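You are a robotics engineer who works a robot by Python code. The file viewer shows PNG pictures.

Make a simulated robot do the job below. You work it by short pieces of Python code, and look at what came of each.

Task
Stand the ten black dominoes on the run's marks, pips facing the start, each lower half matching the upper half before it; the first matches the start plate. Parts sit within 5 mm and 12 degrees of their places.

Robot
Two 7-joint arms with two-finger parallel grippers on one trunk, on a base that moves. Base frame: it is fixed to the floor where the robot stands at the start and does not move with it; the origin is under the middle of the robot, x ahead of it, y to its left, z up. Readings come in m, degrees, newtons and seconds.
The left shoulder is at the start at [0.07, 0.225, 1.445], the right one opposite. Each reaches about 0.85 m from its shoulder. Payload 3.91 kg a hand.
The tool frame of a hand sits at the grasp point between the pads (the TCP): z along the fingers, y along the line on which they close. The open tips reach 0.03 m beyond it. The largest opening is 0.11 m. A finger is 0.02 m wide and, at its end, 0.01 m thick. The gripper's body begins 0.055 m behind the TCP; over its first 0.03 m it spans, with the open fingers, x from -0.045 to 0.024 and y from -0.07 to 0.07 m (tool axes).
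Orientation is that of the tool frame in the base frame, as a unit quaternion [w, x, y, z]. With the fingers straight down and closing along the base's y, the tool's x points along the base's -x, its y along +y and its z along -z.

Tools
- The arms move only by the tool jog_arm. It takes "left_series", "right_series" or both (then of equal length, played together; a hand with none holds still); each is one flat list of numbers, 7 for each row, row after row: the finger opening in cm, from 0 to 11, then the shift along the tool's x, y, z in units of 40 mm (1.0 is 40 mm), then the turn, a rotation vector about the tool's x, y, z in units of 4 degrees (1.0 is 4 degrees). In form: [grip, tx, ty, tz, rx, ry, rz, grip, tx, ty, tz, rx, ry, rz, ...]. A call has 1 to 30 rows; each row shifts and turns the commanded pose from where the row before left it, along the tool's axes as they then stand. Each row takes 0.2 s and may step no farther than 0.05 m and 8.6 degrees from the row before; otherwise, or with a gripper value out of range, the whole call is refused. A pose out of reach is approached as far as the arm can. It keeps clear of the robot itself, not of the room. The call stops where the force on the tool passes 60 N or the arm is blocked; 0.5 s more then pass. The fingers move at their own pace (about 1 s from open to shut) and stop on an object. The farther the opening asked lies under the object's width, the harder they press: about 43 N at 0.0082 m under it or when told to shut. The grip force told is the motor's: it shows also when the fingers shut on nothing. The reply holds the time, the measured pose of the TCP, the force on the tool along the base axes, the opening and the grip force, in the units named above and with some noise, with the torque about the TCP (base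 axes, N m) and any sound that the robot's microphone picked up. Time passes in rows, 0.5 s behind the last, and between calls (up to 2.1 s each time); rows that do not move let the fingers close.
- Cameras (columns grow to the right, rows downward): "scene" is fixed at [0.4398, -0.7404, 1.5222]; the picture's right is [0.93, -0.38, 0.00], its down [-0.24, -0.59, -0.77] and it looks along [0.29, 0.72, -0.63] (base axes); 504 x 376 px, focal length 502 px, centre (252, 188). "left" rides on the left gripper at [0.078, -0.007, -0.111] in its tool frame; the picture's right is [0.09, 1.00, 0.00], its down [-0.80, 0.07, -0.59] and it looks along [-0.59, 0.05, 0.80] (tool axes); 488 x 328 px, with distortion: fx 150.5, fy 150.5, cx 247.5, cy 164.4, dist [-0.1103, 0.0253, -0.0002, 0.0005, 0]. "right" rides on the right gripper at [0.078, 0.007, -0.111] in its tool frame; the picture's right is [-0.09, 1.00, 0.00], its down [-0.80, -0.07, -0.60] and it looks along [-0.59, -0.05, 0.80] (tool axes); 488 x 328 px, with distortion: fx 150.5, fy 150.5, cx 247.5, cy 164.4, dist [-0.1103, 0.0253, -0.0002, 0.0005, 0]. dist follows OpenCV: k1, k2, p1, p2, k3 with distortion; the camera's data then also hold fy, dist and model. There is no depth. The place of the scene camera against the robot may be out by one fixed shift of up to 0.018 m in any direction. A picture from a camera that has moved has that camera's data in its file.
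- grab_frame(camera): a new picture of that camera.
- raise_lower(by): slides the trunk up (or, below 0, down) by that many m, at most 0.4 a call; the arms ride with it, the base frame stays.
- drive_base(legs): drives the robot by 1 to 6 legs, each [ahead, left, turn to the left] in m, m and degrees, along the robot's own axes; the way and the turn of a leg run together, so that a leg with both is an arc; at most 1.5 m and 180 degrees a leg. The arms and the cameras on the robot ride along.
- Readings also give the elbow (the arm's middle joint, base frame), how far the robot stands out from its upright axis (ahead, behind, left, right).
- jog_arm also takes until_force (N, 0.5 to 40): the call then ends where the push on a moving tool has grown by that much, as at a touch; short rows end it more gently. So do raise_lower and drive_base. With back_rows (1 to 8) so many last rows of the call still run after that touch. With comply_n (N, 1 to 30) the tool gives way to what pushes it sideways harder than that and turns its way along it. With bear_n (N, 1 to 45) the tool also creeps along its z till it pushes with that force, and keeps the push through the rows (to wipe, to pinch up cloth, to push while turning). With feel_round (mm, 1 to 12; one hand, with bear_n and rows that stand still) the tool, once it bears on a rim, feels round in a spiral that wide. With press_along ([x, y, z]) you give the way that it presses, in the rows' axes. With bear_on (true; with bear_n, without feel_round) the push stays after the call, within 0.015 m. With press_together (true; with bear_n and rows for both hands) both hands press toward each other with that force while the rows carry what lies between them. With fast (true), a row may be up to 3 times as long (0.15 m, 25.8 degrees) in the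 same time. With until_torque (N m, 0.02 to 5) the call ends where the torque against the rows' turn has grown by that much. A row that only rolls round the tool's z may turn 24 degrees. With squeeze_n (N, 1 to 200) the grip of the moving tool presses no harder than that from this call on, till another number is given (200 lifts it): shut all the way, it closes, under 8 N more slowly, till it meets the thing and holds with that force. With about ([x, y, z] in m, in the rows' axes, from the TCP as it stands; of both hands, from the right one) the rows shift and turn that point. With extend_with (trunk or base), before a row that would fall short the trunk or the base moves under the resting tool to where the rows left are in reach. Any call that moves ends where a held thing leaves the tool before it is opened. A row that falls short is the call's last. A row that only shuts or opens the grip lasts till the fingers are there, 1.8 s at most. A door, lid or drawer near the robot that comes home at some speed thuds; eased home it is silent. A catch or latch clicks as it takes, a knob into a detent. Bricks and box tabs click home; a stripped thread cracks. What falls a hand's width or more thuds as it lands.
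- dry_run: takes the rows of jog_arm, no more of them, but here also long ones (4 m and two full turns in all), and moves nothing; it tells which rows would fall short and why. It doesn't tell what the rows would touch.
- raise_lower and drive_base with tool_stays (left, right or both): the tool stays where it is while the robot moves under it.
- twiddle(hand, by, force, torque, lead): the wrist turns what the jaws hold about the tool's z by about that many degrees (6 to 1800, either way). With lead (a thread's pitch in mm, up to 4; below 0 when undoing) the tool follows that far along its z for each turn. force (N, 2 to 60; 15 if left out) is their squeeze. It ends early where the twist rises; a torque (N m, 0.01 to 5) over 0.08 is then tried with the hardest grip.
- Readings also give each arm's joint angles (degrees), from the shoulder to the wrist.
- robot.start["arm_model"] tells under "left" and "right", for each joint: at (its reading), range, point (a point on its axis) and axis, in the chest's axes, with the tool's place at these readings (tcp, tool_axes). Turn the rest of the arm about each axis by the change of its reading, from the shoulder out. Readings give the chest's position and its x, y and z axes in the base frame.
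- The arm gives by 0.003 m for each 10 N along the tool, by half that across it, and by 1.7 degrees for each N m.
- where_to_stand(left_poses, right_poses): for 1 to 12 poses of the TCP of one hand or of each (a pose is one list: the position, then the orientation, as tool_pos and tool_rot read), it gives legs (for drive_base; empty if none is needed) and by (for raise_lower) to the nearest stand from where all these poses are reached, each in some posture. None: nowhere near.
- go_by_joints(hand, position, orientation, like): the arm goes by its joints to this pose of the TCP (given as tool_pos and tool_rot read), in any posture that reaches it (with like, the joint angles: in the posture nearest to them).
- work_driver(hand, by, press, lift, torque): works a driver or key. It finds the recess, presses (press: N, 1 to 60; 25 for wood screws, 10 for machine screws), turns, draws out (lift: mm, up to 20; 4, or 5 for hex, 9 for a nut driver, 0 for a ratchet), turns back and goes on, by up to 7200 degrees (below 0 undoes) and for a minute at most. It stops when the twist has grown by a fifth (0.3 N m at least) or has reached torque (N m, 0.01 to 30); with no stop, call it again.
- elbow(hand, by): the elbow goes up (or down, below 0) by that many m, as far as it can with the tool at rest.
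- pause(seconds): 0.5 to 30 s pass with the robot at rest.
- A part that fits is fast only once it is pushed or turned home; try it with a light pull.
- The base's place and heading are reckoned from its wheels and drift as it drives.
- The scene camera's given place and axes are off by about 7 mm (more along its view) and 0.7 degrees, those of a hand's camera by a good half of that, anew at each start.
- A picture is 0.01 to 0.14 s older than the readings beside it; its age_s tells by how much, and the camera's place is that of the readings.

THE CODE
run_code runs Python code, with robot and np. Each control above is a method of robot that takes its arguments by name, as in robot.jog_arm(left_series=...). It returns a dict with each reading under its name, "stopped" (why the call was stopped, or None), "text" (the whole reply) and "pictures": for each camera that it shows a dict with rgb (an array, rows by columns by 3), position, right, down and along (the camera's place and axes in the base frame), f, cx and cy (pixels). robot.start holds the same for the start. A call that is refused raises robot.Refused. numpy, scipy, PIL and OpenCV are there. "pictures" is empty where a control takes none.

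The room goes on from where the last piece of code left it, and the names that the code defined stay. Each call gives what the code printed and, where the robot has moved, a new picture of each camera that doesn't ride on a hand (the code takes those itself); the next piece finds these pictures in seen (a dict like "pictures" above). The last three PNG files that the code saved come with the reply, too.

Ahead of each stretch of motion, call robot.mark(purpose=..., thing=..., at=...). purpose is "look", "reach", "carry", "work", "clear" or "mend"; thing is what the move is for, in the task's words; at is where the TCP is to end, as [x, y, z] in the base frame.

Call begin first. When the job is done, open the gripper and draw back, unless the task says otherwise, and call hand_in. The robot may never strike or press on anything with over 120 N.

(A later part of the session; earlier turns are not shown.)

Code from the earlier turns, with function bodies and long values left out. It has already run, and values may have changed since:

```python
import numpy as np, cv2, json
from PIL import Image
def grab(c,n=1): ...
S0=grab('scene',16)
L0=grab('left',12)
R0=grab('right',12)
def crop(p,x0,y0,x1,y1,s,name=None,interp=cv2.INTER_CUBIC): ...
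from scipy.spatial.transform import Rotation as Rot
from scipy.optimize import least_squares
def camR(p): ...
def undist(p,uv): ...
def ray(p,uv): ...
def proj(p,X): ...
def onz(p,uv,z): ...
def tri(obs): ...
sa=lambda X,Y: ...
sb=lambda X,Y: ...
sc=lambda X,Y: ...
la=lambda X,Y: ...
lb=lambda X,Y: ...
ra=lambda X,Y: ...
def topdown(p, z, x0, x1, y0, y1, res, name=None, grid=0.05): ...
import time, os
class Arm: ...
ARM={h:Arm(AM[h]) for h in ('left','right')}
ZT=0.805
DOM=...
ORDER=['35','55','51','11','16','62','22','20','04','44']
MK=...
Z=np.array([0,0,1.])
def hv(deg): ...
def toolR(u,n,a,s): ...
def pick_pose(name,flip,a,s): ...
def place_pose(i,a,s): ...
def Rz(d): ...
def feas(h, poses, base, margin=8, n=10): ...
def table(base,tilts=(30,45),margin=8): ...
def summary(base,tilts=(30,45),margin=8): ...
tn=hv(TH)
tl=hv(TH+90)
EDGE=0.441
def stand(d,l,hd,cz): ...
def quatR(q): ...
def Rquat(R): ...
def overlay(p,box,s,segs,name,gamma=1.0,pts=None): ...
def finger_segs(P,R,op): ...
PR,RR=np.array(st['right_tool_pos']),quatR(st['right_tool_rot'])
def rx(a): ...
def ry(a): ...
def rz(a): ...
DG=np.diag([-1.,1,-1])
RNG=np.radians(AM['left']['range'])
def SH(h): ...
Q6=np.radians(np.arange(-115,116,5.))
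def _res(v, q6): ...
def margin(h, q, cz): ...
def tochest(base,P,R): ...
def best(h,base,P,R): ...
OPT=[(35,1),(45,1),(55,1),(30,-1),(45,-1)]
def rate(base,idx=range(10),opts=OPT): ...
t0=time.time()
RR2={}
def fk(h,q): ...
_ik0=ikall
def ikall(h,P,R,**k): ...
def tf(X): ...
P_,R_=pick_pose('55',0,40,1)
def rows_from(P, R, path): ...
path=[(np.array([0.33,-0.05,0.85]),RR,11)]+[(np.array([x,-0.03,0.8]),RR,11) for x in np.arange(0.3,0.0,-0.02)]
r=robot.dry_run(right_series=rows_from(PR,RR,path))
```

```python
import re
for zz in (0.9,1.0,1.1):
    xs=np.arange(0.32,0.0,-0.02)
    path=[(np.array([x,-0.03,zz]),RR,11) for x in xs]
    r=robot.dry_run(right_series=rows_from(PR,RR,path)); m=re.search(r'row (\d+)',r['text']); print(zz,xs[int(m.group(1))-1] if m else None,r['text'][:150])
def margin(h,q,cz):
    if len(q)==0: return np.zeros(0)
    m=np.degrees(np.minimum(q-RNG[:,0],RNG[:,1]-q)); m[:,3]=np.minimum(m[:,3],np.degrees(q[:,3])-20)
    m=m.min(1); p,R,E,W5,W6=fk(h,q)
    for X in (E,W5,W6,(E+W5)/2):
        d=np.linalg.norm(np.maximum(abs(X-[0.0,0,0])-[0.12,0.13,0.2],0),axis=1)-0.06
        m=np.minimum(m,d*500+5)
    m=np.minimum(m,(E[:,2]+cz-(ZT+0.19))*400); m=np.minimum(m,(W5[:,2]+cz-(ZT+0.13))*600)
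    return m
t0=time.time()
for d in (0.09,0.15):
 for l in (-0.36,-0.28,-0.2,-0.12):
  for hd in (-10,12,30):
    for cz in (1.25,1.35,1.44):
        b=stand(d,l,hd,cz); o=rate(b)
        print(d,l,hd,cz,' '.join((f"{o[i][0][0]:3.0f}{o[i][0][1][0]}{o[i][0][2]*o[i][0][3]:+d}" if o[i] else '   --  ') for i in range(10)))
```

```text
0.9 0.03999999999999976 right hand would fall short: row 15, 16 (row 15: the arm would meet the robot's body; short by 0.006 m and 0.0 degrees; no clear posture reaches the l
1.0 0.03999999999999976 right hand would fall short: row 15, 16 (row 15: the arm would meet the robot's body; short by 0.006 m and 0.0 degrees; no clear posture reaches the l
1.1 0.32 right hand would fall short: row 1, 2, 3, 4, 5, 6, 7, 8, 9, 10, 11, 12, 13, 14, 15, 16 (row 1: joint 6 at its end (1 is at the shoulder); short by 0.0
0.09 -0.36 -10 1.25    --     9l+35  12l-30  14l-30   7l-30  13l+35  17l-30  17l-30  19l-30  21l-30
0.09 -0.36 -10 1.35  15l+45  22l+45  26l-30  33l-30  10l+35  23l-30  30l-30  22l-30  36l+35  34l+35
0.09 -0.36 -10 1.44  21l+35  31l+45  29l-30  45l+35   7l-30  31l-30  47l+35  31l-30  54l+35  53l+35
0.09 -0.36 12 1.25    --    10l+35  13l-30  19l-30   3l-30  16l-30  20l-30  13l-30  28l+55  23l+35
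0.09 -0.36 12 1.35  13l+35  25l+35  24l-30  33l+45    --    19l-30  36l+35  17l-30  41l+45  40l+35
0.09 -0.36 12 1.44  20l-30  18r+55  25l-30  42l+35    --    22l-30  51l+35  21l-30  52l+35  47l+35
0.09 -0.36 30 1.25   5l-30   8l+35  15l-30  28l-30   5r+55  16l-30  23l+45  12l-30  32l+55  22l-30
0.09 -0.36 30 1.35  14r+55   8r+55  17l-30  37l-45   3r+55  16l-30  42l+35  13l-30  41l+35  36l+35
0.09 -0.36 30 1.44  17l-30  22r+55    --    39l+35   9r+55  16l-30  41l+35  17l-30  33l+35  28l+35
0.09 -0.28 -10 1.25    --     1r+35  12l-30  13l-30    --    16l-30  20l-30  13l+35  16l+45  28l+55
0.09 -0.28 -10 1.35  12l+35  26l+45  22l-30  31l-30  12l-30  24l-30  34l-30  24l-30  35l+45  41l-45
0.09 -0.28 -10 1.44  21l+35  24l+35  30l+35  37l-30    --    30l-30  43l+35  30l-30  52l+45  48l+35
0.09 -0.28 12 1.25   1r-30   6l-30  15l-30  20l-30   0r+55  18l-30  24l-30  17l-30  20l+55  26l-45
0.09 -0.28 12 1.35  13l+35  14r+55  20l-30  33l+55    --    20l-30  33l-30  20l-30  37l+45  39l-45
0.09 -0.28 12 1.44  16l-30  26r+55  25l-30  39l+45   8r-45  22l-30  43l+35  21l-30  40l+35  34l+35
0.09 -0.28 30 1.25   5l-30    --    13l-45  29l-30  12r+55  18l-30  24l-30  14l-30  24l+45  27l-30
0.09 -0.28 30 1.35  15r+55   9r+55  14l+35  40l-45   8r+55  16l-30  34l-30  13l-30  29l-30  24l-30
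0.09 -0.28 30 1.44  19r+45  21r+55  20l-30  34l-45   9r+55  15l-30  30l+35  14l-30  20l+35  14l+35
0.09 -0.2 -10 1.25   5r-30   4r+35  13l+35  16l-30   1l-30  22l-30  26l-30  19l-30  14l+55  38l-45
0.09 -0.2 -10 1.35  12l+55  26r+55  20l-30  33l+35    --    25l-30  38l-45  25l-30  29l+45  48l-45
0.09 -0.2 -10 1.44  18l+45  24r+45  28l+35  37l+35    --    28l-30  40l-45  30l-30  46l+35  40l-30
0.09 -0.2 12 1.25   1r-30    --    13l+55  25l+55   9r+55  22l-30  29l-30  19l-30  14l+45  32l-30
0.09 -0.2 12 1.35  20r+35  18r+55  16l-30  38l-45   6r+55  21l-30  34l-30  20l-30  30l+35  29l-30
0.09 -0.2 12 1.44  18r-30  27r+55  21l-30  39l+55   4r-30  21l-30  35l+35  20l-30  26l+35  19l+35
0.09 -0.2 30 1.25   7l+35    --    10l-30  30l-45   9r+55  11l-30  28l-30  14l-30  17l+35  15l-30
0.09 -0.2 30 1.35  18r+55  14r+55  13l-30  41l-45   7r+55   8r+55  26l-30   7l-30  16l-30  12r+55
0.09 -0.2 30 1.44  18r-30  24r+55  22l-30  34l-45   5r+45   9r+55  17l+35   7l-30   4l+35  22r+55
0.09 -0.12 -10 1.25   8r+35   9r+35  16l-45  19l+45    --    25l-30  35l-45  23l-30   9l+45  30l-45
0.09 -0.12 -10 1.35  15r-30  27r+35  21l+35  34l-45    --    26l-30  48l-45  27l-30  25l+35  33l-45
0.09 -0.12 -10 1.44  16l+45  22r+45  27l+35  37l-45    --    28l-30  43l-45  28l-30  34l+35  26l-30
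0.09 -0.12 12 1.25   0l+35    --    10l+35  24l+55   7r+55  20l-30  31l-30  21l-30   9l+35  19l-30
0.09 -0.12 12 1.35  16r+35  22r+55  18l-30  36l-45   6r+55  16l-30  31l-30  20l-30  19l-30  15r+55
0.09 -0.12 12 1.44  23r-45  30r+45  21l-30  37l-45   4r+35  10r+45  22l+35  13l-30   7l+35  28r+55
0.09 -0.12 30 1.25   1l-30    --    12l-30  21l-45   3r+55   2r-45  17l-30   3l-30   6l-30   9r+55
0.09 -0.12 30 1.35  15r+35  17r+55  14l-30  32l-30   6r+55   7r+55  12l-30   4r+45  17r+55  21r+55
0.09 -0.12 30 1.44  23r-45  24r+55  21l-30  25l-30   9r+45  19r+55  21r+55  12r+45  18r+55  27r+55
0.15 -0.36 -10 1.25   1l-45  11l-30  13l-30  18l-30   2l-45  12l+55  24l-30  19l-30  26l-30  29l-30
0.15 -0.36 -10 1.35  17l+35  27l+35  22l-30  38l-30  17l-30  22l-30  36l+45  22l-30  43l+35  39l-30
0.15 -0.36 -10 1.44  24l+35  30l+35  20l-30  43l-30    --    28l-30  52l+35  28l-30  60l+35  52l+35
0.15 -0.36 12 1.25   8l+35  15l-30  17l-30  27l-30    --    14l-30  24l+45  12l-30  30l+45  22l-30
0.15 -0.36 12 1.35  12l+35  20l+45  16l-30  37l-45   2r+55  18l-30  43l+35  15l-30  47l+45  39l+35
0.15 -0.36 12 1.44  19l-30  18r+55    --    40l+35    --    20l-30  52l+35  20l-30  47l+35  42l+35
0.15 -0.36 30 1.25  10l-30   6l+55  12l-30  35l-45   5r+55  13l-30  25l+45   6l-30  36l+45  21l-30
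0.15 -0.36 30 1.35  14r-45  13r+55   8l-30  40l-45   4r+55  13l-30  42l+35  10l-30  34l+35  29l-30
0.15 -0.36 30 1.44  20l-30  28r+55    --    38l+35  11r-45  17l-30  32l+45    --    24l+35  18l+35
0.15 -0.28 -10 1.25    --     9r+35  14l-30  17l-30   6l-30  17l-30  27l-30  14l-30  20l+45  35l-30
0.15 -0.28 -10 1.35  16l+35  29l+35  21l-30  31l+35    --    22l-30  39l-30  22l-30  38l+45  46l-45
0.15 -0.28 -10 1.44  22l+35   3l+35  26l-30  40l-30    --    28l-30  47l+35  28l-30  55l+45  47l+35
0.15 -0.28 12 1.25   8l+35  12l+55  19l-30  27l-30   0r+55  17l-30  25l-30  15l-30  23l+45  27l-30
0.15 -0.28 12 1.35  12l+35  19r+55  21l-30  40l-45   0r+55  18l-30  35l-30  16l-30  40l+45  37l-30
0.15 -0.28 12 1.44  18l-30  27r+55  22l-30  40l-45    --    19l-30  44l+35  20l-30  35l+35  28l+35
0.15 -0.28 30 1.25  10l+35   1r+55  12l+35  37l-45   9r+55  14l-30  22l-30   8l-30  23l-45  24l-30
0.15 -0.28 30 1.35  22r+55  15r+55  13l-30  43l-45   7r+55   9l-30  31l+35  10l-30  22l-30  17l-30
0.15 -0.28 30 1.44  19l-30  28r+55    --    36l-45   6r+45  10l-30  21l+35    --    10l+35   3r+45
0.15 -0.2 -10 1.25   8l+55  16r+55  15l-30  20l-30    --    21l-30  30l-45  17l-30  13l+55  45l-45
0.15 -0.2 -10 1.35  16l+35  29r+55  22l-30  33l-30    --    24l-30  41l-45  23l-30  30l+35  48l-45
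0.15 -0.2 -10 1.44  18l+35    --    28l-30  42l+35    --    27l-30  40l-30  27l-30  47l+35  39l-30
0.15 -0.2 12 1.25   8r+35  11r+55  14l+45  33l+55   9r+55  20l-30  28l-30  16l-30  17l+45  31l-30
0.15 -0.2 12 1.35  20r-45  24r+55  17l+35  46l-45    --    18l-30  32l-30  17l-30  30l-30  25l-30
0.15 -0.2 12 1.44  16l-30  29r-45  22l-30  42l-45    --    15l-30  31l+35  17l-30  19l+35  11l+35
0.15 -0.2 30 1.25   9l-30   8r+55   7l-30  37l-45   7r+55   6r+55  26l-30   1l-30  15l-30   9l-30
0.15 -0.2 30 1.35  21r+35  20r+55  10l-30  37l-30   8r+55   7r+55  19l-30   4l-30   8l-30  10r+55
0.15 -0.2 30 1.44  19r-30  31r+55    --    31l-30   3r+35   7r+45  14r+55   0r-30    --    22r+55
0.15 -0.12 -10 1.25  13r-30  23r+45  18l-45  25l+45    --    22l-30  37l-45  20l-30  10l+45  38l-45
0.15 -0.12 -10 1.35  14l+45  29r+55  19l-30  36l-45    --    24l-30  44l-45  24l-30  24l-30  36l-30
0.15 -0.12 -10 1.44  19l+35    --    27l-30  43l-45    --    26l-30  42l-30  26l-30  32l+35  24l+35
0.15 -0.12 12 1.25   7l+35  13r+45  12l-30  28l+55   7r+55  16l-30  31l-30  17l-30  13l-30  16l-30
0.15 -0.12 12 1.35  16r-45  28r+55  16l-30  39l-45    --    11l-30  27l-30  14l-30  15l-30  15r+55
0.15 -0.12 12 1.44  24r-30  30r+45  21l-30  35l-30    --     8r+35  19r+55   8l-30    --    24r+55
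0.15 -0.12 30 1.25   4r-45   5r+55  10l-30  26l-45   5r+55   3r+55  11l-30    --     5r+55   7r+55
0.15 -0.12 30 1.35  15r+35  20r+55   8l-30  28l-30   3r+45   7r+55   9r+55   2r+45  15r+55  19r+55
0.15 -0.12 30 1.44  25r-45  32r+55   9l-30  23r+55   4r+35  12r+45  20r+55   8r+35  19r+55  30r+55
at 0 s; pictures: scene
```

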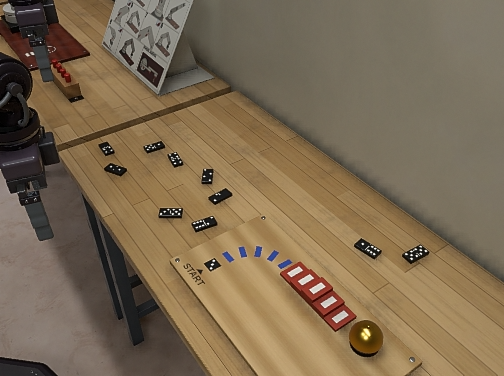

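```python
for i in range(3):
    r=robot.grab_frame(camera='left'); p=r['pictures']['left']; print(repr(list(p['position'])),list(p['along']),list(r.keys()))
def rateL(base,opts,idx=range(10)):
    out={}
    for i in idx:
        nm=ORDER[i]; L=[]; h='left'
        for a,s in opts:
            q1=ikall(h,*tochest(base,*place_pose(i,a,s))); m1=margin(h,q1,base[3]); q1=q1[m1>3]; m1=m1[m1>3]
            if len(q1)==0: continue
            for f in ([0,1] if DOM[nm][3] else [0]):
                q2=ikall(h,*tochest(base,*pick_pose(nm,f,a,s))); m2=margin(h,q2,base[3]); q2=q2[m2>3]; m2=m2[m2>3]
                if len(q2)==0: continue
                D=np.degrees(abs(q2[:,None]-q1[None])).max(2); M=np.minimum(m2[:,None],m1[None])
                sc_=np.minimum(M,25)-0.05*D; k=np.unravel_index(sc_.argmax(),sc_.shape)
                L.append((sc_[k],M[k],D[k],a,s,f,q2[k[0]],q1[k[1]]))
        out[i]=sorted(L,key=lambda t:-t[0])
    return out
OPT2=[(35,1),(45,1),(55,1),(25,-1),(30,-1),(40,-1)]
for d in (0.11,0.16):
 for l in (-0.42,-0.36,-0.30):
  for hd in (-35,-22,-10):
    for cz in (1.33,1.39):
        b=stand(d,l,hd,cz); o=rateL(b,OPT2)
        print(d,l,hd,cz,' '.join((f"{o[i][0][1]:2.0f}/{o[i][0][2]:3.0f}{o[i][0][3]*o[i][0][4]:+d}" if o[i] else '    --   ') for i in range(10)))
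```

```text
[np.float64(0.3288), np.float64(0.2599), np.float64(1.2107)] [np.float64(0.5899), np.float64(0.051), np.float64(-0.8059)] ['stopped', 'text', 'taken', 'pictures']
[np.float64(0.3288), np.float64(0.2599), np.float64(1.2107)] [np.float64(0.5899), np.float64(0.051), np.float64(-0.8059)] ['stopped', 'text', 'taken', 'pictures']
[np.float64(0.3288), np.float64(0.2599), np.float64(1.2107)] [np.float64(0.5899), np.float64(0.051), np.float64(-0.8059)] ['stopped', 'text', 'taken', 'pictures']
0.11 -0.42 -35 1.33  8/151+55 10/171+45 12/ 75+35 23/ 85+45 14/126-25 28/ 84-25 21/ 75+45 30/ 84-25 26/ 42+35 27/ 40-25
0.11 -0.42 -35 1.39  7/ 84+55 14/102+55 14/ 70-30 25/ 76+45 20/111-25 28/ 81-25 27/ 69+35 29/ 78+45 26/ 40+35 26/ 40+55
0.11 -0.42 -22 1.33  6/141+55 14/102+55 21/110-40 27/ 53-25 14/104-25 31/ 87-25 27/ 74+35 26/ 84-30 26/ 40+35 27/ 44+35
0.11 -0.42 -22 1.39 14/132+55 23/108+55 21/ 80-30 26/ 49-25 17/ 94-25 25/ 83-25 25/ 70+55 27/ 78-40 28/ 40+45 33/ 40+55
0.11 -0.42 -10 1.33 12/142+45 19/ 95+45 27/113-25 26/ 45-25 12/ 81-25 22/ 90-25 27/ 65+45 21/ 82-25 26/ 37+45 25/ 41+55
0.11 -0.42 -10 1.39 17/129-40 25/ 89+45 26/ 87-25 27/ 49+35 18/105+35 26/ 84-25 26/ 62+35 26/ 81-25 35/ 35+55 32/ 40+55
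0.11 -0.36 -35 1.33  7/230+55  8/ 87+55 15/ 97+55 25/ 79-40 14/117-25 26/ 91-25 25/ 71+35 27/ 88-25 32/ 41-25 28/ 40-25
0.11 -0.36 -35 1.39 11/125+55 16/ 94+55 19/ 78-40 26/ 60-30 18/105-25 25/ 84+55 27/ 68+45 25/ 79+45 25/ 37+45 26/ 38+55
0.11 -0.36 -22 1.33  8/126-25 14/ 93+55 22/114-40 27/ 51-25 13/ 96-25 26/ 94-25 24/ 63+45 27/ 89-25 27/ 41+35 26/ 40+45
0.11 -0.36 -22 1.39 15/131+55 24/ 92+55 25/ 82-25 30/ 50-25 15/ 87-25 27/ 89-25 27/ 62+35 26/ 83-40 26/ 34+55 26/ 39+55
0.11 -0.36 -10 1.33 14/137+35 20/ 88+35 25/108-25 25/ 47-25 10/ 79-25 23/101-25 26/ 62+35 22/ 90-25 28/ 38+55 33/ 45+35
0.11 -0.36 -10 1.39 19/118-25 25/ 80+55 25/ 89-25 26/ 47+35 21/258-25 27/ 92-25 27/ 62+35 26/ 84-25 39/ 37+55 26/ 42+55
0.11 -0.3 -35 1.33  7/110+55 13/ 89+55 18/ 99+45 25/ 58-25 15/111-25 26/100+35 23/ 68+35 26/ 94-25 26/ 40-25 25/ 40-40
0.11 -0.3 -35 1.39 13/125+55 18/ 88+55 25/ 84+45 26/ 51-25 16/ 99-25 25/ 86+55 26/ 66-30 26/ 74+55 25/ 32+55 32/ 41+45
0.11 -0.3 -22 1.33 13/120+55 17/ 87+45 24/114+35 25/ 52-25 11/ 90-25 25/105-25 25/ 63+45 26/ 94-25 26/ 34+55 28/ 43+35
0.11 -0.3 -22 1.39 17/131+55 26/ 84+55 25/ 86-25 25/ 52-25 15/ 88+35 26/ 94-25 27/ 61+35 25/ 84-40 35/ 35+55 25/ 43+55
0.11 -0.3 -10 1.33 11/136+35 23/ 84+35 22/116-25 25/ 62-25 11/ 87+35 23/107-30 25/ 64+35 24/ 94-25 25/ 40+55 25/ 48-30
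0.11 -0.3 -10 1.39 20/125+35 26/ 70+55 25/ 89+35 25/ 54+35 11/ 86-25 25/ 97-25 26/ 60+35 27/ 90-25 34/ 38+55 26/ 47+45
0.16 -0.42 -35 1.33 11/236+55  8/114+55  9/ 72-30 24/ 89+55 16/126-25 28/ 81-25 30/ 70+35 27/ 80-25 28/ 41+35 27/ 39-25
0.16 -0.42 -35 1.39 12/125+55 18/102+55  6/ 67-25 25/ 67+35 20/109-25 30/ 78-25 31/ 69+35 28/ 72+45 29/ 39-40 31/ 40+55
0.16 -0.42 -22 1.33 10/145+55 15/ 88+55 20/105-30 32/ 58-25 13/100-25 26/ 83-25 27/ 72+35 26/ 79-25 32/ 40+35 28/ 38+55
0.16 -0.42 -22 1.39 16/130+55 25/110+55 19/ 75-25 28/ 50-25 19/113+35 26/ 80-25 26/ 61+45 26/ 75+35 26/ 37+55 31/ 38+55
0.16 -0.42 -10 1.33 15/132-25 23/ 93+35 24/107-25 26/ 43-25 11/ 74-25 21/ 83-25 25/ 61+35 21/ 78-25 31/ 37+55 33/ 42+45
0.16 -0.42 -10 1.39 20/124+35 26/ 86+45 23/255-25 25/ 47+35 24/244-25 27/ 80-25 25/ 61+45 27/ 77-25 34/ 35+55 26/ 40+55
0.16 -0.36 -35 1.33  6/100+35 12/104+55 18/ 88+45 23/ 77+35 14/116-25 27/ 87-40 26/ 69+35 28/ 82+35 31/ 40-25 31/ 39-25
0.16 -0.36 -35 1.39 20/255+55 21/ 93+55 20/ 79+35 27/ 56-25 18/102-25 25/ 76+55 27/ 66+45 26/ 74+45 31/ 37+55 27/ 37+55
0.16 -0.36 -22 1.33 12/140+45 18/ 93+45 26/112+35 26/ 54-25 12/ 93-25 25/ 88-25 26/ 60+35 25/ 83-25 26/ 36+55 28/ 39+45
0.16 -0.36 -22 1.39 18/130+45 25/ 86+55 26/ 83-25 25/ 50-30 17/100+35 27/ 86+35 26/ 60+35 26/ 78+35 26/ 35+55 26/ 39+55
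0.16 -0.36 -10 1.33 15/133+35 24/ 88+35 23/101-25 25/ 43-25 14/100+35 22/ 91-25 26/ 60+35 22/ 81-25 32/ 39+55 31/ 44+35
0.16 -0.36 -10 1.39 19/120+35 29/ 78+45 25/ 84-25 29/ 45+35 10/ 97-25 27/ 84-25 25/ 60+45 26/ 80-25 36/ 38+55 26/ 41+55
0.16 -0.3 -35 1.33 10/140+55 14/ 87+45 21/102-40 27/ 59-25 13/108-25 26/ 93+35 26/ 66+35 25/ 83+35 25/ 39+45 25/ 35+45
0.16 -0.3 -35 1.39 16/127+55 23/ 87+55 25/ 78+35 27/ 53-25 17/ 99+35 27/ 86+45 25/ 58+45 26/ 74+45 26/ 33+55 32/ 39+45
0.16 -0.3 -22 1.33 13/141+45 21/ 89+35 25/ 87-25 27/ 49-25 15/122-25 26/ 98-25 25/ 57+35 25/ 87-25 30/ 35+55 30/ 42+35
0.16 -0.3 -22 1.39 19/120+35 27/ 74+55 25/ 81-25 25/ 49-25 12/ 93-25 26/ 88-30 26/ 58+35 26/ 80+35 37/ 35+55 27/ 42+55
0.16 -0.3 -10 1.33 15/132+35 26/ 84+35 21/100-25 25/ 57-25 12/270-25 23/ 97-25 26/ 67+35 22/ 86-25 25/ 44+55 25/ 47-30
0.16 -0.3 -10 1.39 19/115+35 28/ 75+45 25/ 92-25 25/ 58-25     --    25/ 90-25 26/ 58+45 26/ 83-25 32/ 39+55 26/ 46+35
at 0 s; pictures: none, as the robot has not moved
```

```python
for yy in (-0.08,-0.14,-0.2):
    xs=np.arange(0.2,-0.16,-0.02)
    path=[(np.array([0.3,yy,0.85]),RR,11)]+[(np.array([x,yy,0.74]),RR,11) for x in xs]
    r=robot.dry_run(right_series=rows_from(PR,RR,path)); m=re.search(r'row (\d+)',r['text']); print(yy,xs[int(m.group(1))-2] if m else None,r['text'][:170])
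def smooth(n):
    t=np.arange(1,n+1)/n; return t*t*(3-2*t)
def line(P0,R0,P1,R1,n,g):
    rv=Rot.from_matrix(R0.T@R1).as_rotvec()
    return [(P0+(P1-P0)*s,R0@Rot.from_rotvec(rv*s).as_matrix(),g) for s in smooth(n)]
PARK=np.array([0.16,-0.42,1.0]); RPARK=Rz(-50)@RR
path=line(PR,RR,PARK,RPARK,13,11)
r=robot.dry_run(right_series=rows_from(PR,RR,path)); print(r['text'])
print(stand(0.15,-0.37,-22,1.39))
```

```text
-0.08 0.04000000000000009 right hand would fall short: row 10, 11, 12, 13, 14, 15, 16, 17, 18, 19 (row 10: the arm would meet the robot's body; short by 0.01 m and 0.0 degrees; no clear posture re
-0.14 -0.05999999999999989 right hand would fall short: row 15, 16, 17, 18, 19 (row 15: the arm would meet the robot's body; short by 0.017 m and 0.0 degrees; no clear posture reaches the last pose
-0.2 None every row is in reach
right hand would fall short: row 7, 9, 10, 11, 12, 13 (row 7: the arm would meet the robot's body; short by 0.029 m and 4.0 degrees; another posture of the arm reaches the last pose; with extend_with the robot looks for a place from which the rows are in reach)
(np.float64(0.36314150508240306), np.float64(-0.29951502013502934), -22, 1.39)
at 0 s; pictures: scene
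```

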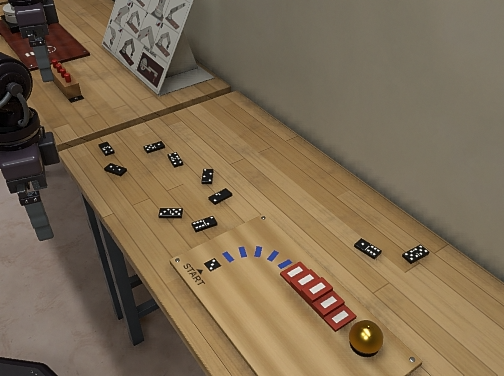

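```python
for pk,yw in [((0.18,-0.40,0.95),-40),((0.15,-0.38,0.9),-30),((0.2,-0.42,0.97),-30),((0.15,-0.36,0.85),0),((0.2,-0.42,0.9),-30),((0.12,-0.33,0.8),0)]:
    path=line(PR,RR,np.array(pk),Rz(yw)@RR,14,11)
    r=robot.dry_run(right_series=rows_from(PR,RR,path)); 
    w=Rz(-22)@np.array(pk)+[0.363,-0.30,-0.055]
    print(pk,yw,w,tf(w),r['text'][:200])
```

```text
(0.18, -0.4, 0.95) -40 [ 0.3801 -0.7383  0.895 ] [[-0.227  -0.8023  0.895 ]] right hand would fall short: row 8, 11 (row 8: the arm would meet the robot's body; short by 0.032 m and 4.0 degrees; another posture of the arm reaches the last pose; with extend_with the robot looks
(0.15, -0.38, 0.9) -30 [ 0.3597 -0.7085  0.845 ] [[-0.2405 -0.7689  0.845 ]] right hand would fall short: row 8, 9, 10, 11, 12, 13, 14 (row 8: the arm would meet the robot's body; short by 0.017 m and 1.0 degrees; another posture of the arm reaches the last pose; with extend_w
(0.2, -0.42, 0.97) -30 [ 0.3911 -0.7643  0.915 ] [[-0.2217 -0.8301  0.915 ]] right hand would fall short: row 7, 8, 9, 10, 11, 12, 13 (row 7: the arm would meet the robot's body; short by 0.007 m and 1.0 degrees; another posture of the arm reaches the last pose; with extend_wi
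(0.15, -0.36, 0.85) 0 [ 0.3672 -0.69    0.795 ] [[-0.2292 -0.7524  0.795 ]] every row is in reach
(0.2, -0.42, 0.9) -30 [ 0.3911 -0.7643  0.845 ] [[-0.2217 -0.8301  0.845 ]] right hand would fall short: row 8, 10, 11, 12, 13, 14 (row 8: the arm would meet the robot's body; short by 0.029 m and 2.0 degrees; another posture of the arm reaches the last pose; with extend_with
(0.12, -0.33, 0.8) 0 [ 0.3506 -0.6509  0.745 ] [[-0.2371 -0.7107  0.745 ]] every row is in reach
at 0 s; pictures: scene
```

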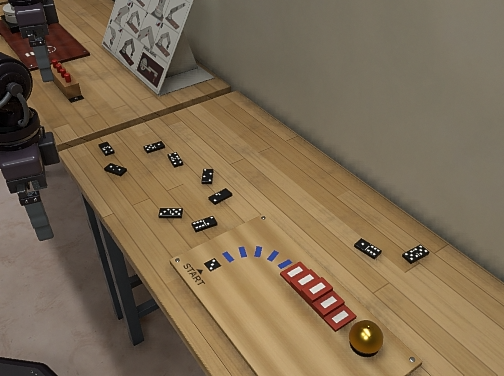

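```python
LOG=[]
def show(r):
    LOG.append(r); global ST; ST=r
    print('\n'.join(l for l in r['text'].split('\n') if not l.startswith(('right_torque','right_joint','right_elbow','right_finger','right_opening','right_ft','right_tool_rot','trunk travel'))))
PARK=np.array([0.15,-0.36,0.85])
robot.mark(purpose='clear',thing='idle right hand, away from the run',at=list(PARK))
r=robot.jog_arm(right_series=rows_from(PR,RR,line(PR,RR,PARK,RR,13,11))); show(r)
S1=grab('scene',8)
if r['stopped'] is None:
    th=np.radians(-22); M=np.array([[np.sin(th),-(1-np.cos(th))],[1-np.cos(th),np.sin(th)]])/th
    al=np.linalg.solve(M,[0.36,-0.30]); print(al)
    robot.mark(purpose='reach',thing='black dominoes',at=[0.84,-0.205,1.045])
    r=robot.drive_base(legs=[[float(al[0]),float(al[1]),-22]]); show(r)
    if r['stopped'] is None:
        r=robot.raise_lower(by=-0.055); show(r)
    L1=grab('left',10); crop(L1,0,0,488,328,3,'left.png')
```

```text
t: 3.0
left_tool_pos: [0.4073, 0.267, 1.1007]
left_tool_rot: [0.0, -0.001, 1.0, -0.001]
left_ft_force: [0.1, 0.9, 0.3]
left_torque: [0.01, 0.02, -0.04]
left_opening: 0.1099
left_finger_force: 0.0
left_joint angles: [72.3, 62.3, -84.4, 112.4, -83.7, -11.3, 139.1]
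left_elbow: [0.2195, 0.4836, 1.3966]
right_tool_pos: [0.1494, -0.3618, 0.8509]
right joints allow a turn about the tool's z of: [0.0, -260.0]
robot x, y, heading: [0.0028, -0.0025, -0.4]
stands out: [0.477, 0.265, 0.552, 0.431]
chest position: [0.0024, 0.0009, 1.4448]
chest axes: [[1.0, 0.0, -0.0018], [0.0, 1.0, -0.0005], [0.0018, 0.0005, 1.0]]
[ 0.4132 -0.2272]
t: 6.5
left_tool_pos: [0.834, -0.2041, 1.0999]
left_tool_rot: [-0.002, 0.188, 0.982, -0.001]
left_ft_force: [-0.4, -0.4, 0.1]
left_torque: [-0.03, 0.01, -0.01]
left_opening: 0.1099
left_finger_force: 0.1
left_joint angles: [72.3, 62.3, -84.4, 112.4, -83.7, -11.3, 139.1]
left_elbow: [0.7414, 0.0644, 1.4009]
right_tool_pos: [0.3622, -0.6917, 0.8509]
robot x, y, heading: [0.3584, -0.3022, -21.5]
stands out: [0.478, 0.265, 0.551, 0.432]
chest position: [0.3596, -0.3013, 1.4443]
chest axes: [[0.9291, -0.3697, -0.0024], [0.3697, 0.9291, -0.0002], [0.0023, -0.0007, 1.0]]
t: 7.8
left_tool_pos: [0.8338, -0.2035, 1.0452]
left_tool_rot: [-0.001, 0.188, 0.982, -0.001]
left_ft_force: [0.7, -0.6, -0.5]
left_torque: [0.03, -0.02, 0.0]
left_opening: 0.1099
left_finger_force: 0.0
left_joint angles: [72.1, 62.1, -84.3, 112.2, -83.5, -11.4, 139.1]
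left_elbow: [0.7393, 0.0654, 1.3442]
right_tool_pos: [0.3627, -0.6917, 0.7958]
robot x, y, heading: [0.3584, -0.3022, -21.5]
stands out: [0.478, 0.265, 0.551, 0.432]
chest position: [0.359, -0.3017, 1.3909]
chest axes: [[0.9292, -0.3696, -0.0018], [0.3696, 0.9292, -0.0005], [0.0018, -0.0002, 1.0]]
at 8 s; pictures: scene, left.png
```

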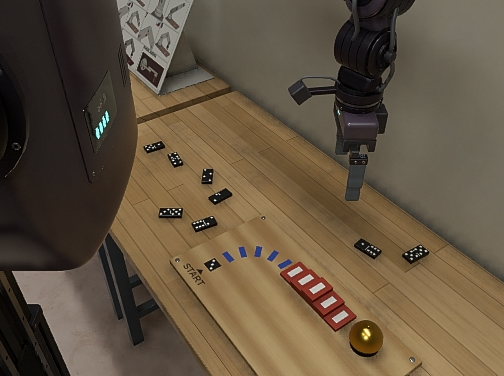

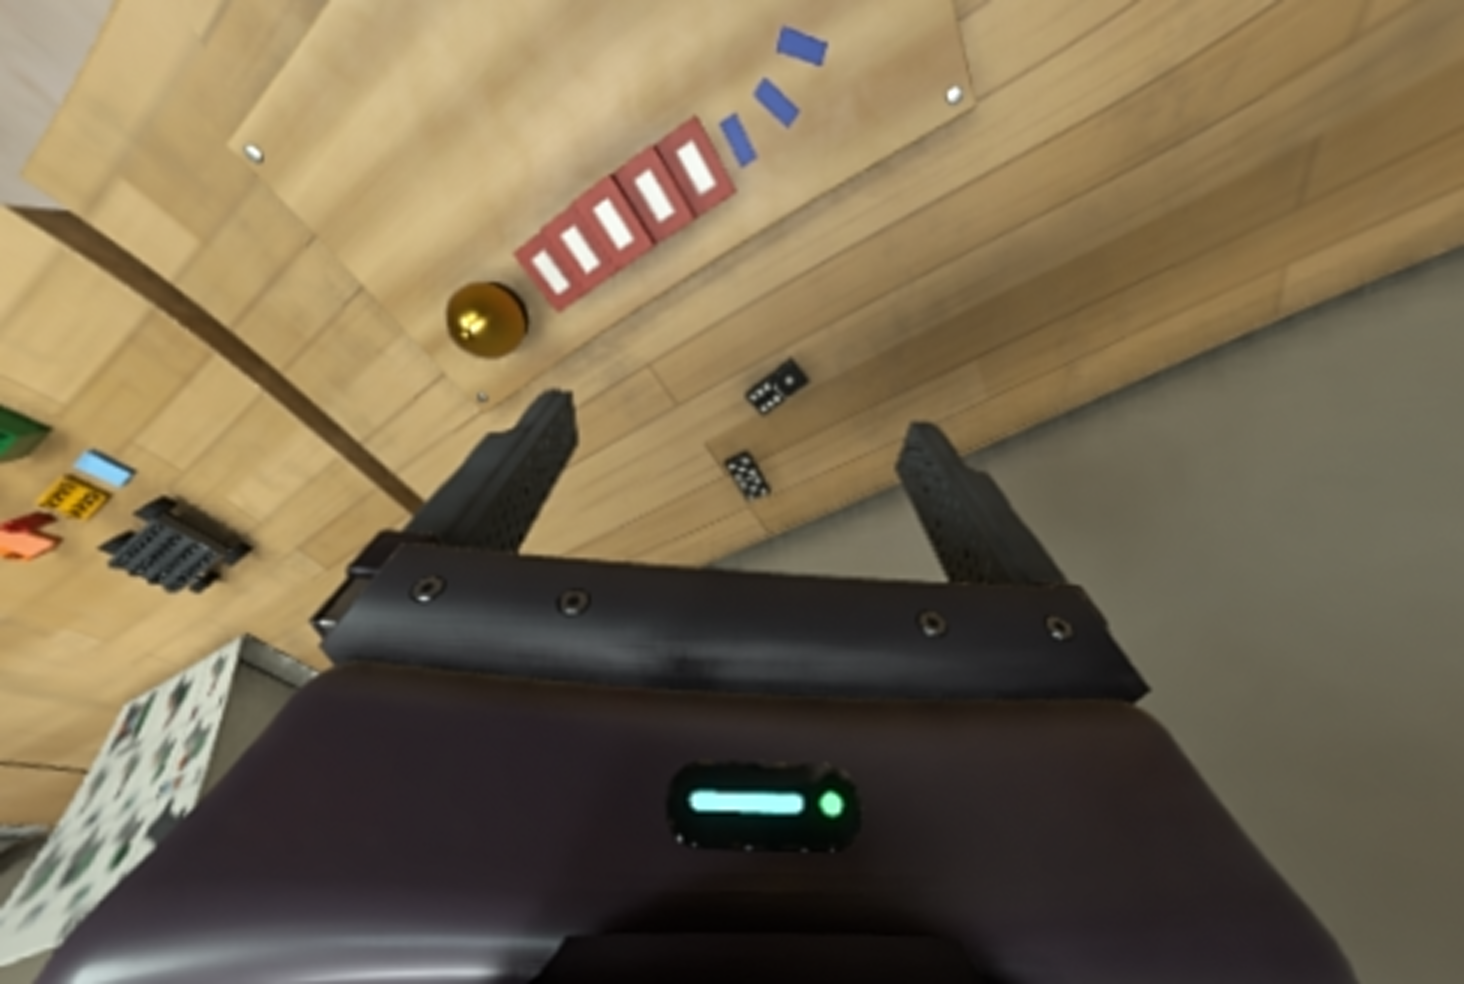

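```python
from scipy.spatial import ConvexHull
from scipy.ndimage import gaussian_filter
S2=grab('scene',10)
DL,DW,DT=0.048,0.024,0.008; PO=0.0065; PRAD=0.0024
PIP={0:[],1:[(0,0)],2:[(1,1),(-1,-1)],3:[(1,1),(0,0),(-1,-1)],4:[(1,1),(1,-1),(-1,1),(-1,-1)],5:[(1,1),(1,-1),(-1,1),(-1,-1),(0,0)],6:[(1,1),(1,-1),(-1,1),(-1,-1),(0,1),(0,-1)]}
DIAG=1
class ROI:
    def __init__(s,p,pts,pad=4,ss=3,ch=None,mask=None):
        uv=proj(p,pts); H,W=p['rgb'].shape[:2]
        s.x0,s.y0=np.maximum(np.floor(uv.min(0)-pad).astype(int),0); s.x1,s.y1=np.minimum(np.ceil(uv.max(0)+pad).astype(int),[W,H])
        s.p=p; s.ss=ss; s.h=s.y1-s.y0; s.w=s.x1-s.x0
        U,V=np.meshgrid(s.x0+(np.arange(s.w*ss)+.5)/ss,s.y0+(np.arange(s.h*ss)+.5)/ss)
        s.n=undist(p,np.stack([U.ravel(),V.ravel()],1)); s.R=camR(p); s.d=s.n@s.R.T; s.sh=U.shape; s.f=p['f']
        s.img=p['rgb'][s.y0:s.y1,s.x0:s.x1].astype(float)
        hull=uv[ConvexHull(uv).vertices].astype(np.float32)
        U,V=np.meshgrid(s.x0+np.arange(s.w)+.5,s.y0+np.arange(s.h)+.5); s.U,s.V=U,V
        s.m=np.array([cv2.pointPolygonTest(hull,(float(a),float(b)),True)>-pad for a,b in zip(U.ravel(),V.ravel())]).reshape(U.shape)
        if mask is not None: s.m&=mask[s.y0:s.y1,s.x0:s.x1]
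    def poly(s,X):
        c=(X-s.p['position'])@s.R; q=c[:,:2]/c[:,2:]; eq=ConvexHull(q).equations
        d=(s.n[:,:2]@eq[:,:2].T+eq[:,2]).max(1)*s.f*s.ss
        return np.clip(0.5-d/1.5,0,1)
    def plane(s,c,u,w,n):
        t=((c-s.p['position'])@n)/(s.d@n); X=s.p['position']+s.d*t[:,None]-c
        return X@u,X@w
    def soft(s,d):
        D=d.reshape(s.sh); gy,gx=np.gradient(D); g=np.hypot(gx,gy)+1e-9
        return np.clip(0.5-D/g/1.5,0,1).ravel()
    def down(s,c,sig):
        return gaussian_filter(c.reshape(s.sh),abs(sig)*s.ss,mode='nearest').reshape(s.h,s.ss,s.w,s.ss).mean((1,3))
    def solve(s,layers,sig,grad=True,full=False):
        B=[np.ones((s.h,s.w))]+([(s.U-s.U.mean())/20,(s.V-s.V.mean())/20] if grad else [])+[s.down(l,sig) for l in layers]
        A=np.stack([b[s.m] for b in B],1); Y=s.img[s.m]
        co=np.linalg.solve(A.T@A+1e-4*np.eye(len(B)),A.T@Y)
        if full: return np.stack(B,2)@co,co
        return (A@co-Y).ravel()
def dom_corners(c,u,n,dims=None):
    L,W,T_=dims or (DL,DW,DT); w=np.cross(n,u)
    return np.array([c+a*L/2*u+b*W/2*w+k*T_/2*n for k in (1,-1) for a,b in ((1,1),(1,-1),(-1,-1),(-1,1))])
def dom_layers(ro,name,c,u,n,dims=None,po=None,pr=None):
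    L,W,T_=dims or (DL,DW,DT); po=po or PO; pr=pr or PRAD; w=np.cross(n,u); C=dom_corners(c,u,n,(L,W,T_))
    lay=[ro.poly(C)]
    if (ro.p['position']-c-n*T_/2)@n>0:
        top=ro.poly(C[:4]); a,b=ro.plane(c+n*T_/2,u,w,n); d=np.full(len(a),1.0)
        for k,sg in ((int(name[0]),-1),(int(name[1]),1)):
            for i,j in PIP[k]: d=np.minimum(d,np.hypot(a-sg*L/4-i*po,b-j*po*DIAG)-pr)
        ln=np.maximum(abs(a)-0.0006,abs(b)-W*0.4)
        lay+=[top,ro.soft(d)*top,ro.soft(ln)*top]
    return lay
def fit_flat(p,name,x,y,th,zt,sig=0.6,mask=None,pad=4,iters=2):
    v=np.array([x*1e3,y*1e3,th,sig])
    for it in range(iters):
        c=np.array([v[0]/1e3,v[1]/1e3,zt+DT/2]); ro=ROI(p,dom_corners(c,hv(v[2]),Z),pad=pad+(3 if it==0 and iters>1 else 0),mask=mask)
        f=lambda v: ro.solve(dom_layers(ro,name,np.array([v[0]/1e3,v[1]/1e3,zt+DT/2]),hv(v[2]),Z),v[3])
        r=least_squares(lambda d:f(v+d-100),np.full(4,100.),diff_step=5e-4,max_nfev=25); v=v+r.x-100
    mod,_=ro.solve(dom_layers(ro,name,np.array([v[0]/1e3,v[1]/1e3,zt+DT/2]),hv(v[2]),Z),v[3],full=True)
    return v,np.sqrt(np.mean(r.fun**2)),ro,mod
def sheet(items,name,s=8,cols=5):
    tiles=[]
    for ro,mod in items:
        t=np.concatenate([ro.img,mod*ro.m[...,None]],0); k=min(280/t.shape[1],440/t.shape[0]); t=cv2.resize(np.clip(t,0,255).astype(np.uint8),None,fx=k,fy=k,interpolation=cv2.INTER_NEAREST)
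        T_=np.zeros((444,284,3),np.uint8); T_[:t.shape[0],:t.shape[1]]=t; tiles.append(T_)
    while len(tiles)%cols: tiles.append(np.zeros_like(tiles[0]))
    Image.fromarray(np.concatenate([np.concatenate(tiles[i:i+cols],1) for i in range(0,len(tiles),cols)],0)).save(name)
FS={}
for DIAG in (1,-1):
  it=[]
  for nm in ORDER:
    x,y,th,_=DOM[nm]; v,e,ro,mod=fit_flat(S0,nm,x+0.005,y+0.002,th,0.807); FS[nm,DIAG]=v; it.append((ro,mod)); print(DIAG,nm,v,e)
  sheet(it,f'a{DIAG}.png')
```

```text
1 35 [576.1136  50.3717 -22.5015  -0.0174] 20.270169445415014
1 55 [ 983.1281 -241.1608    9.3401    0.1538] 19.634304498323615
1 51 [601.7049 303.0081   7.8432   0.127 ] 14.418847252365683
1 11 [495.8289 246.8355 -49.3315   0.075 ] 13.314382055029798
1 16 [ 899.8977 -198.6927  -70.5011    0.2143] 43.24954701539484
1 62 [631.8622  -7.7298   4.258    0.1322] 16.29405786920811
1 22 [ 687.4054  141.0472 -112.5637    0.2403] 16.539067060295626
1 20 [691.1204  62.5279  17.7029  -0.0354] 16.00783304256471
1 04 [490.3891 341.0559 -79.0454  -0.0486] 12.756988877512255
1 44 [636.077  232.1825 -86.7337   0.0727] 15.39183899967832
-1 35 [576.1675  50.3492 -22.2445   0.0004] 32.61531831268725
-1 55 [ 983.1281 -241.1608    9.3401    0.1538] 19.634304498323615
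-1 51 [601.7049 303.0081   7.8432   0.127 ] 14.418847252365683
-1 11 [495.8289 246.8355 -49.3315   0.075 ] 13.314382055029798
-1 16 [ 899.8977 -198.6927  -70.5011    0.2143] 43.24954701539484
-1 62 [631.7961  -7.8567   3.8018  -0.0579] 29.784939619424676
-1 22 [ 687.1045  140.538  -112.3333    0.1172] 30.955236583088233
-1 20 [691.206   62.6268  18.2622  -0.0685] 24.82932982228633
-1 04 [490.3891 341.0559 -79.0454  -0.0486] 12.756988877512255
-1 44 [636.077  232.1825 -86.7337   0.0727] 15.39183899967832
at 8 s; pictures: a1.png, a-1.png
```

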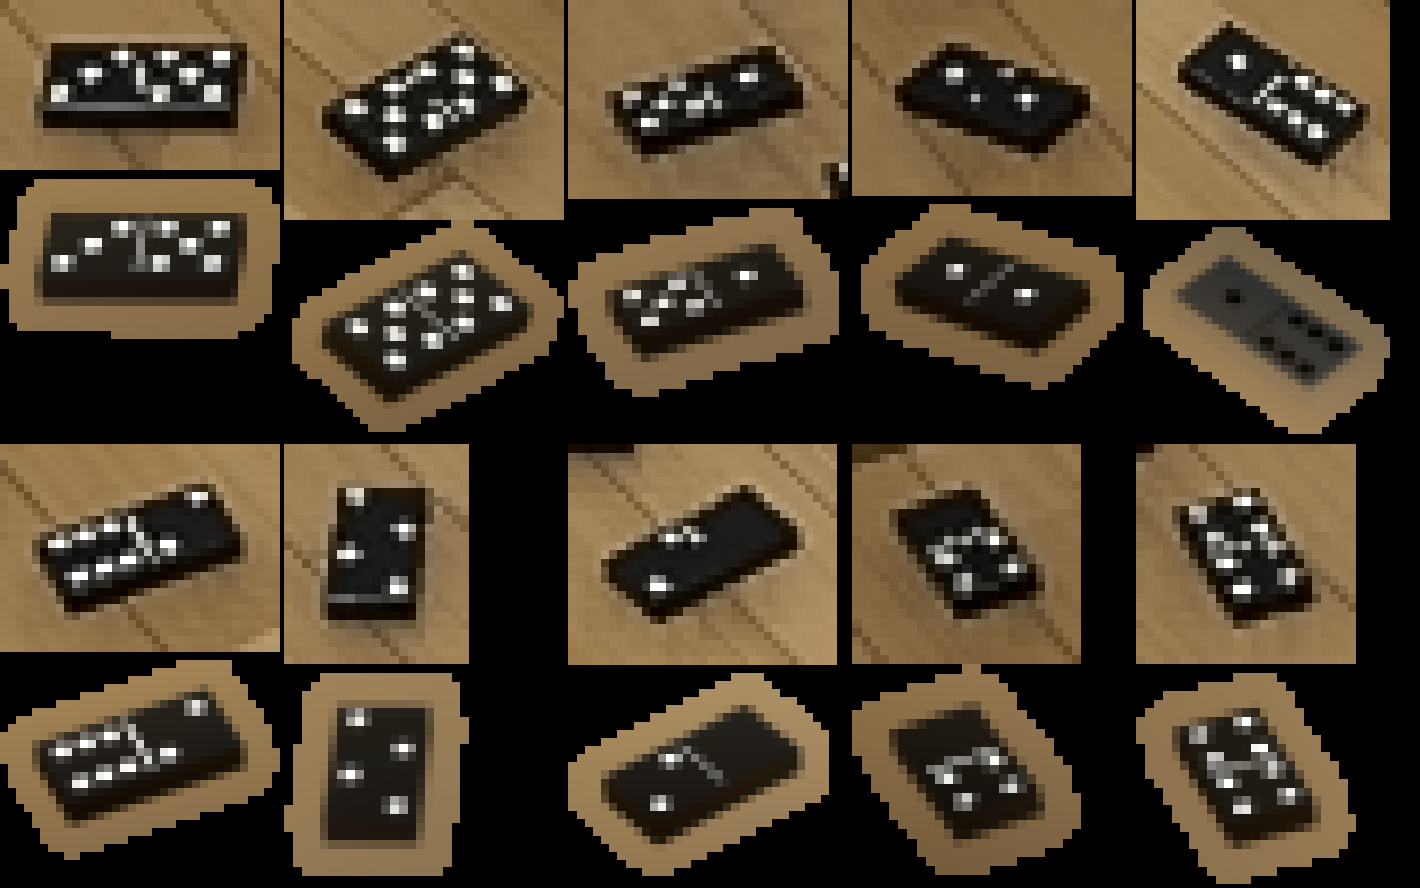

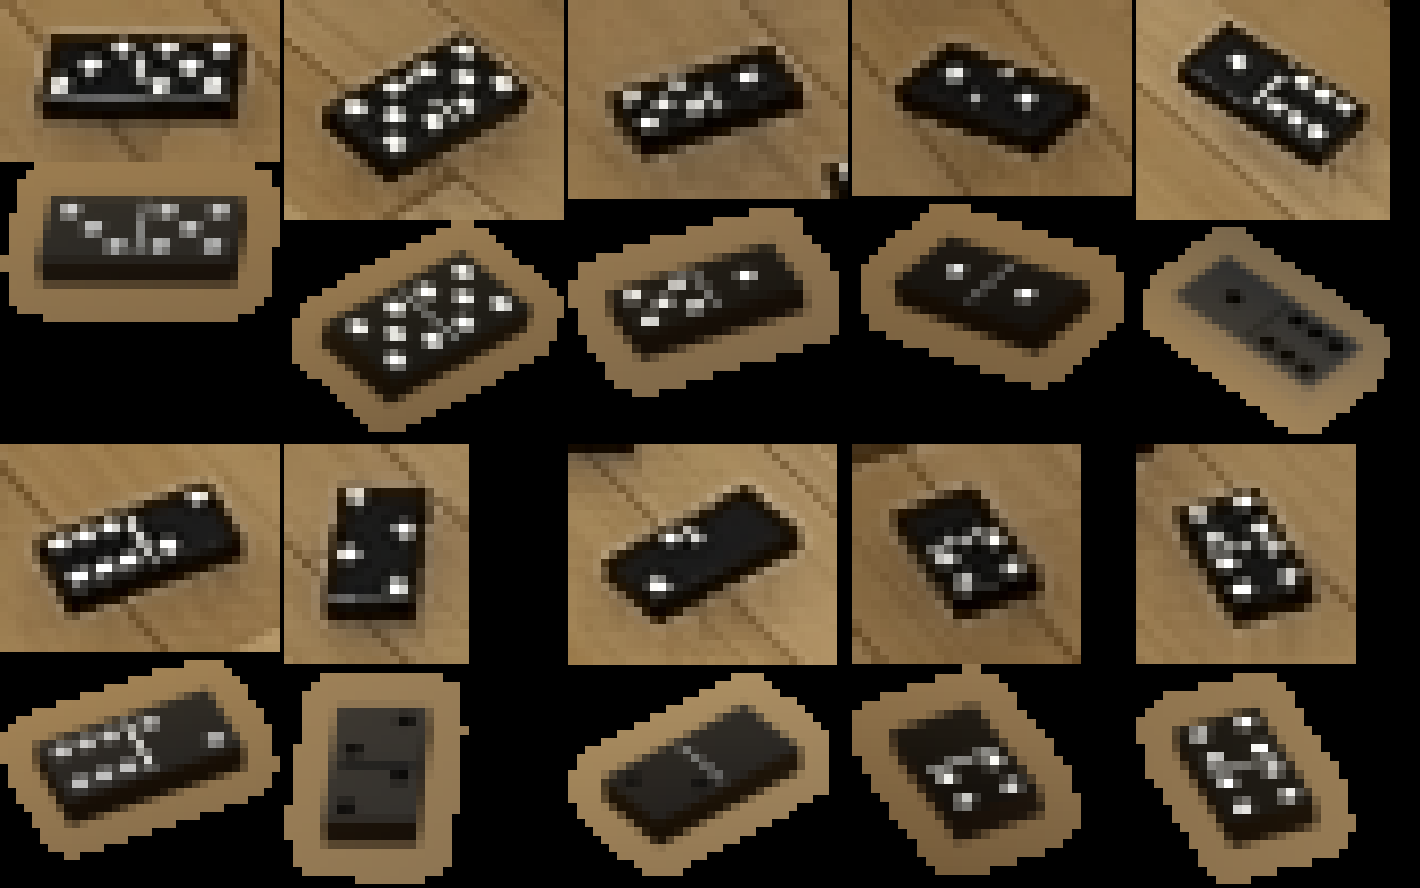

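```python
DIAG=1
def fit_flat(p,name,x,y,th,zt,sig=0.5,mask=None,pad=4,search=0):
    v=np.array([x*1e3,y*1e3,th,sig])
    cc=lambda v:np.array([v[0]/1e3,v[1]/1e3,zt+DT/2])
    if search:
        ro=ROI(p,np.concatenate([dom_corners(cc(v)+[a*search/1e3,b*search/1e3,0],hv(th),Z) for a in(-1,1) for b in(-1,1)]),pad=2,ss=1,mask=mask); bs=None
        g=np.arange(-search,search+.1,2.5)
        for a in g:
            for b in g:
                e=np.mean(ro.solve(dom_layers(ro,name,cc(v+[a,b,0,0]),hv(th),Z)[:3],0.5)**2)
                if bs is None or e<bs[0]: bs=(e,a,b)
        v=v+[bs[1],bs[2],0,0]
    for it in range(2):
        ro=ROI(p,dom_corners(cc(v),hv(v[2]),Z),pad=pad,mask=mask)
        f=lambda v: ro.solve(dom_layers(ro,name,cc(v),hv(v[2]),Z),v[3])
        r=least_squares(lambda d:f(v+d-100),np.full(4,100.),diff_step=5e-4,max_nfev=15); v=v+r.x-100
    mod,_=ro.solve(dom_layers(ro,name,cc(v),hv(v[2]),Z),v[3],full=True)
    return v,np.sqrt(np.mean(r.fun**2)),ro,mod
FS={};ROS={}
for nm in ORDER:
    x,y,th,_=DOM[nm]; v,e,ro,mod=fit_flat(S0,nm,x+0.005,y+0.005,th,0.807,search=5); FS[nm]=v; ROS[nm]=ro; print(nm,v,e)
def fdim(d):
    d=d-100; out=[]
    for k,nm in enumerate(ORDER):
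        v=FS[nm][:3]+d[5+3*k:8+3*k]
        dims=np.array([48,24,8])+d[:3]
        out.append(ROS[nm].solve(dom_layers(ROS[nm],nm,np.array([v[0]/1e3,v[1]/1e3,0.815-dims[2]/2e3]),hv(v[2]),Z,dims/1e3,PO+d[3]/1e3,PRAD+d[4]/1e3),0.1))
    return np.concatenate(out)
r=least_squares(fdim,np.full(35,100.),diff_step=5e-4,max_nfev=8); print(r.x[:5]-100+[48,24,8,PO*1e3,PRAD*1e3],np.sqrt(np.mean(r.fun**2)))
ML,MW=0.026,0.010
def mark_corners(c,d,dims=None):
    L,W=dims or (ML,MW); f=hv(d); w=hv(d+90)
    return np.array([c+a*L/2*w+b*W/2*f for a,b in ((1,1),(1,-1),(-1,-1),(-1,1))])
def fit_mark(p,x,y,z,d,sig=0.5,mask=None,free=False,pad=2.5,search=0):
    v=np.array([x*1e3,y*1e3,d,sig,ML*1e3,MW*1e3]); n=6 if free else 4
    C=lambda v:mark_corners(np.array([v[0]/1e3,v[1]/1e3,z]),v[2],(v[4]/1e3,v[5]/1e3))
    for it in range(3):
        ro=ROI(p,C(v),pad=pad,mask=mask)
        f=lambda v: ro.solve([ro.poly(C(v))],v[3],grad=False)
        ex=lambda d:np.concatenate([d-100,np.zeros(6-n)])
        r=least_squares(lambda d:f(v+ex(d)),np.full(n,100.),diff_step=5e-4,max_nfev=15); v=v+ex(r.x)
    return v,np.sqrt(np.mean(r.fun**2)),ro,ro.solve([ro.poly(C(v))],v[3],grad=False,full=True)[0]
it=[];FM=[]
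sm=[(341,259),(414,235),(491,233),(565,254),(625,296),(675,334),(729,373),(787,417),(844,486),(901,559)]
for i,(x,y,z,d) in enumerate(MK):
    X=onz(S0,sb(*sm[i]),z)[0]; v,e,ro,mod=fit_mark(S0,X[0],X[1],z,d,free=True,pad=2); print(i+1,v,e); it.append((ro,mod)); FM.append(v)
sheet(it,'a.png'); crop(S2,280,0,410,210,6,'b.png');
```

```text
35 [576.1131  50.3719 -22.4701  -0.0406] 20.287597499693756
55 [ 983.1279 -241.1609    9.342     0.1539] 19.62121348434614
51 [601.7052 303.0119   7.8557   0.1272] 14.418614827036986
11 [495.8489 246.8764 -49.2768   0.0393] 13.31153175232715
16 [ 905.1205 -194.0141  -66.9837    0.0206] 16.039978788244063
62 [631.8621  -7.7303   4.2539   0.1314] 16.294081193259142
22 [ 687.4054  141.0451 -112.5577    0.2381] 16.538971965616486
20 [691.1358  62.5123  17.6779   0.0262] 16.02023026054709
04 [490.3883 341.056  -79.0415  -0.0028] 12.75706154624416
44 [636.0724 232.1737 -86.7287   0.081 ] 15.388530174779014
Traceback (most recent call last):
  File "code20", line 30, in <module>
    r=least_squares(fdim,np.full(35,100.),diff_step=5e-4,max_nfev=8); print(r.x[:5]-100+[48,24,8,PO*1e3,PRAD*1e3],np.sqrt(np.mean(r.fun**2)))
  File "code20", line 28, in fdim
    out.append(ROS[nm].solve(dom_layers(ROS[nm],nm,np.array([v[0]/1e3,v[1]/1e3,0.815-dims[2]/2e3]),hv(v[2]),Z,dims/1e3,PO+d[3]/1e3,PRAD+d[4]/1e3),0.1))
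                             ~~~~~~~~~~^^^^^^^^^^^^^^^^^^^^^^^^^^^^^^^^^^^^^^^^^^^^^^^^^^^^^^^^^^^^^^^^^^^^^^^^^^^^^^^^^^^^^^^^^^^^^^^^^^^^^^^^^^
  File "code19", line 42, in dom_layers
    L,W,T_=dims or (DL,DW,DT); po=po or PO; pr=pr or PRAD; w=np.cross(n,u); C=dom_corners(c,u,n,(L,W,T_))
           ^^^^^^^^^^^^^^^^^^
ValueError: The truth value of an array with more than one element is ambiguous. Use a.any() or a.all()
at 8 s; pictures: none, as the robot has not moved
```

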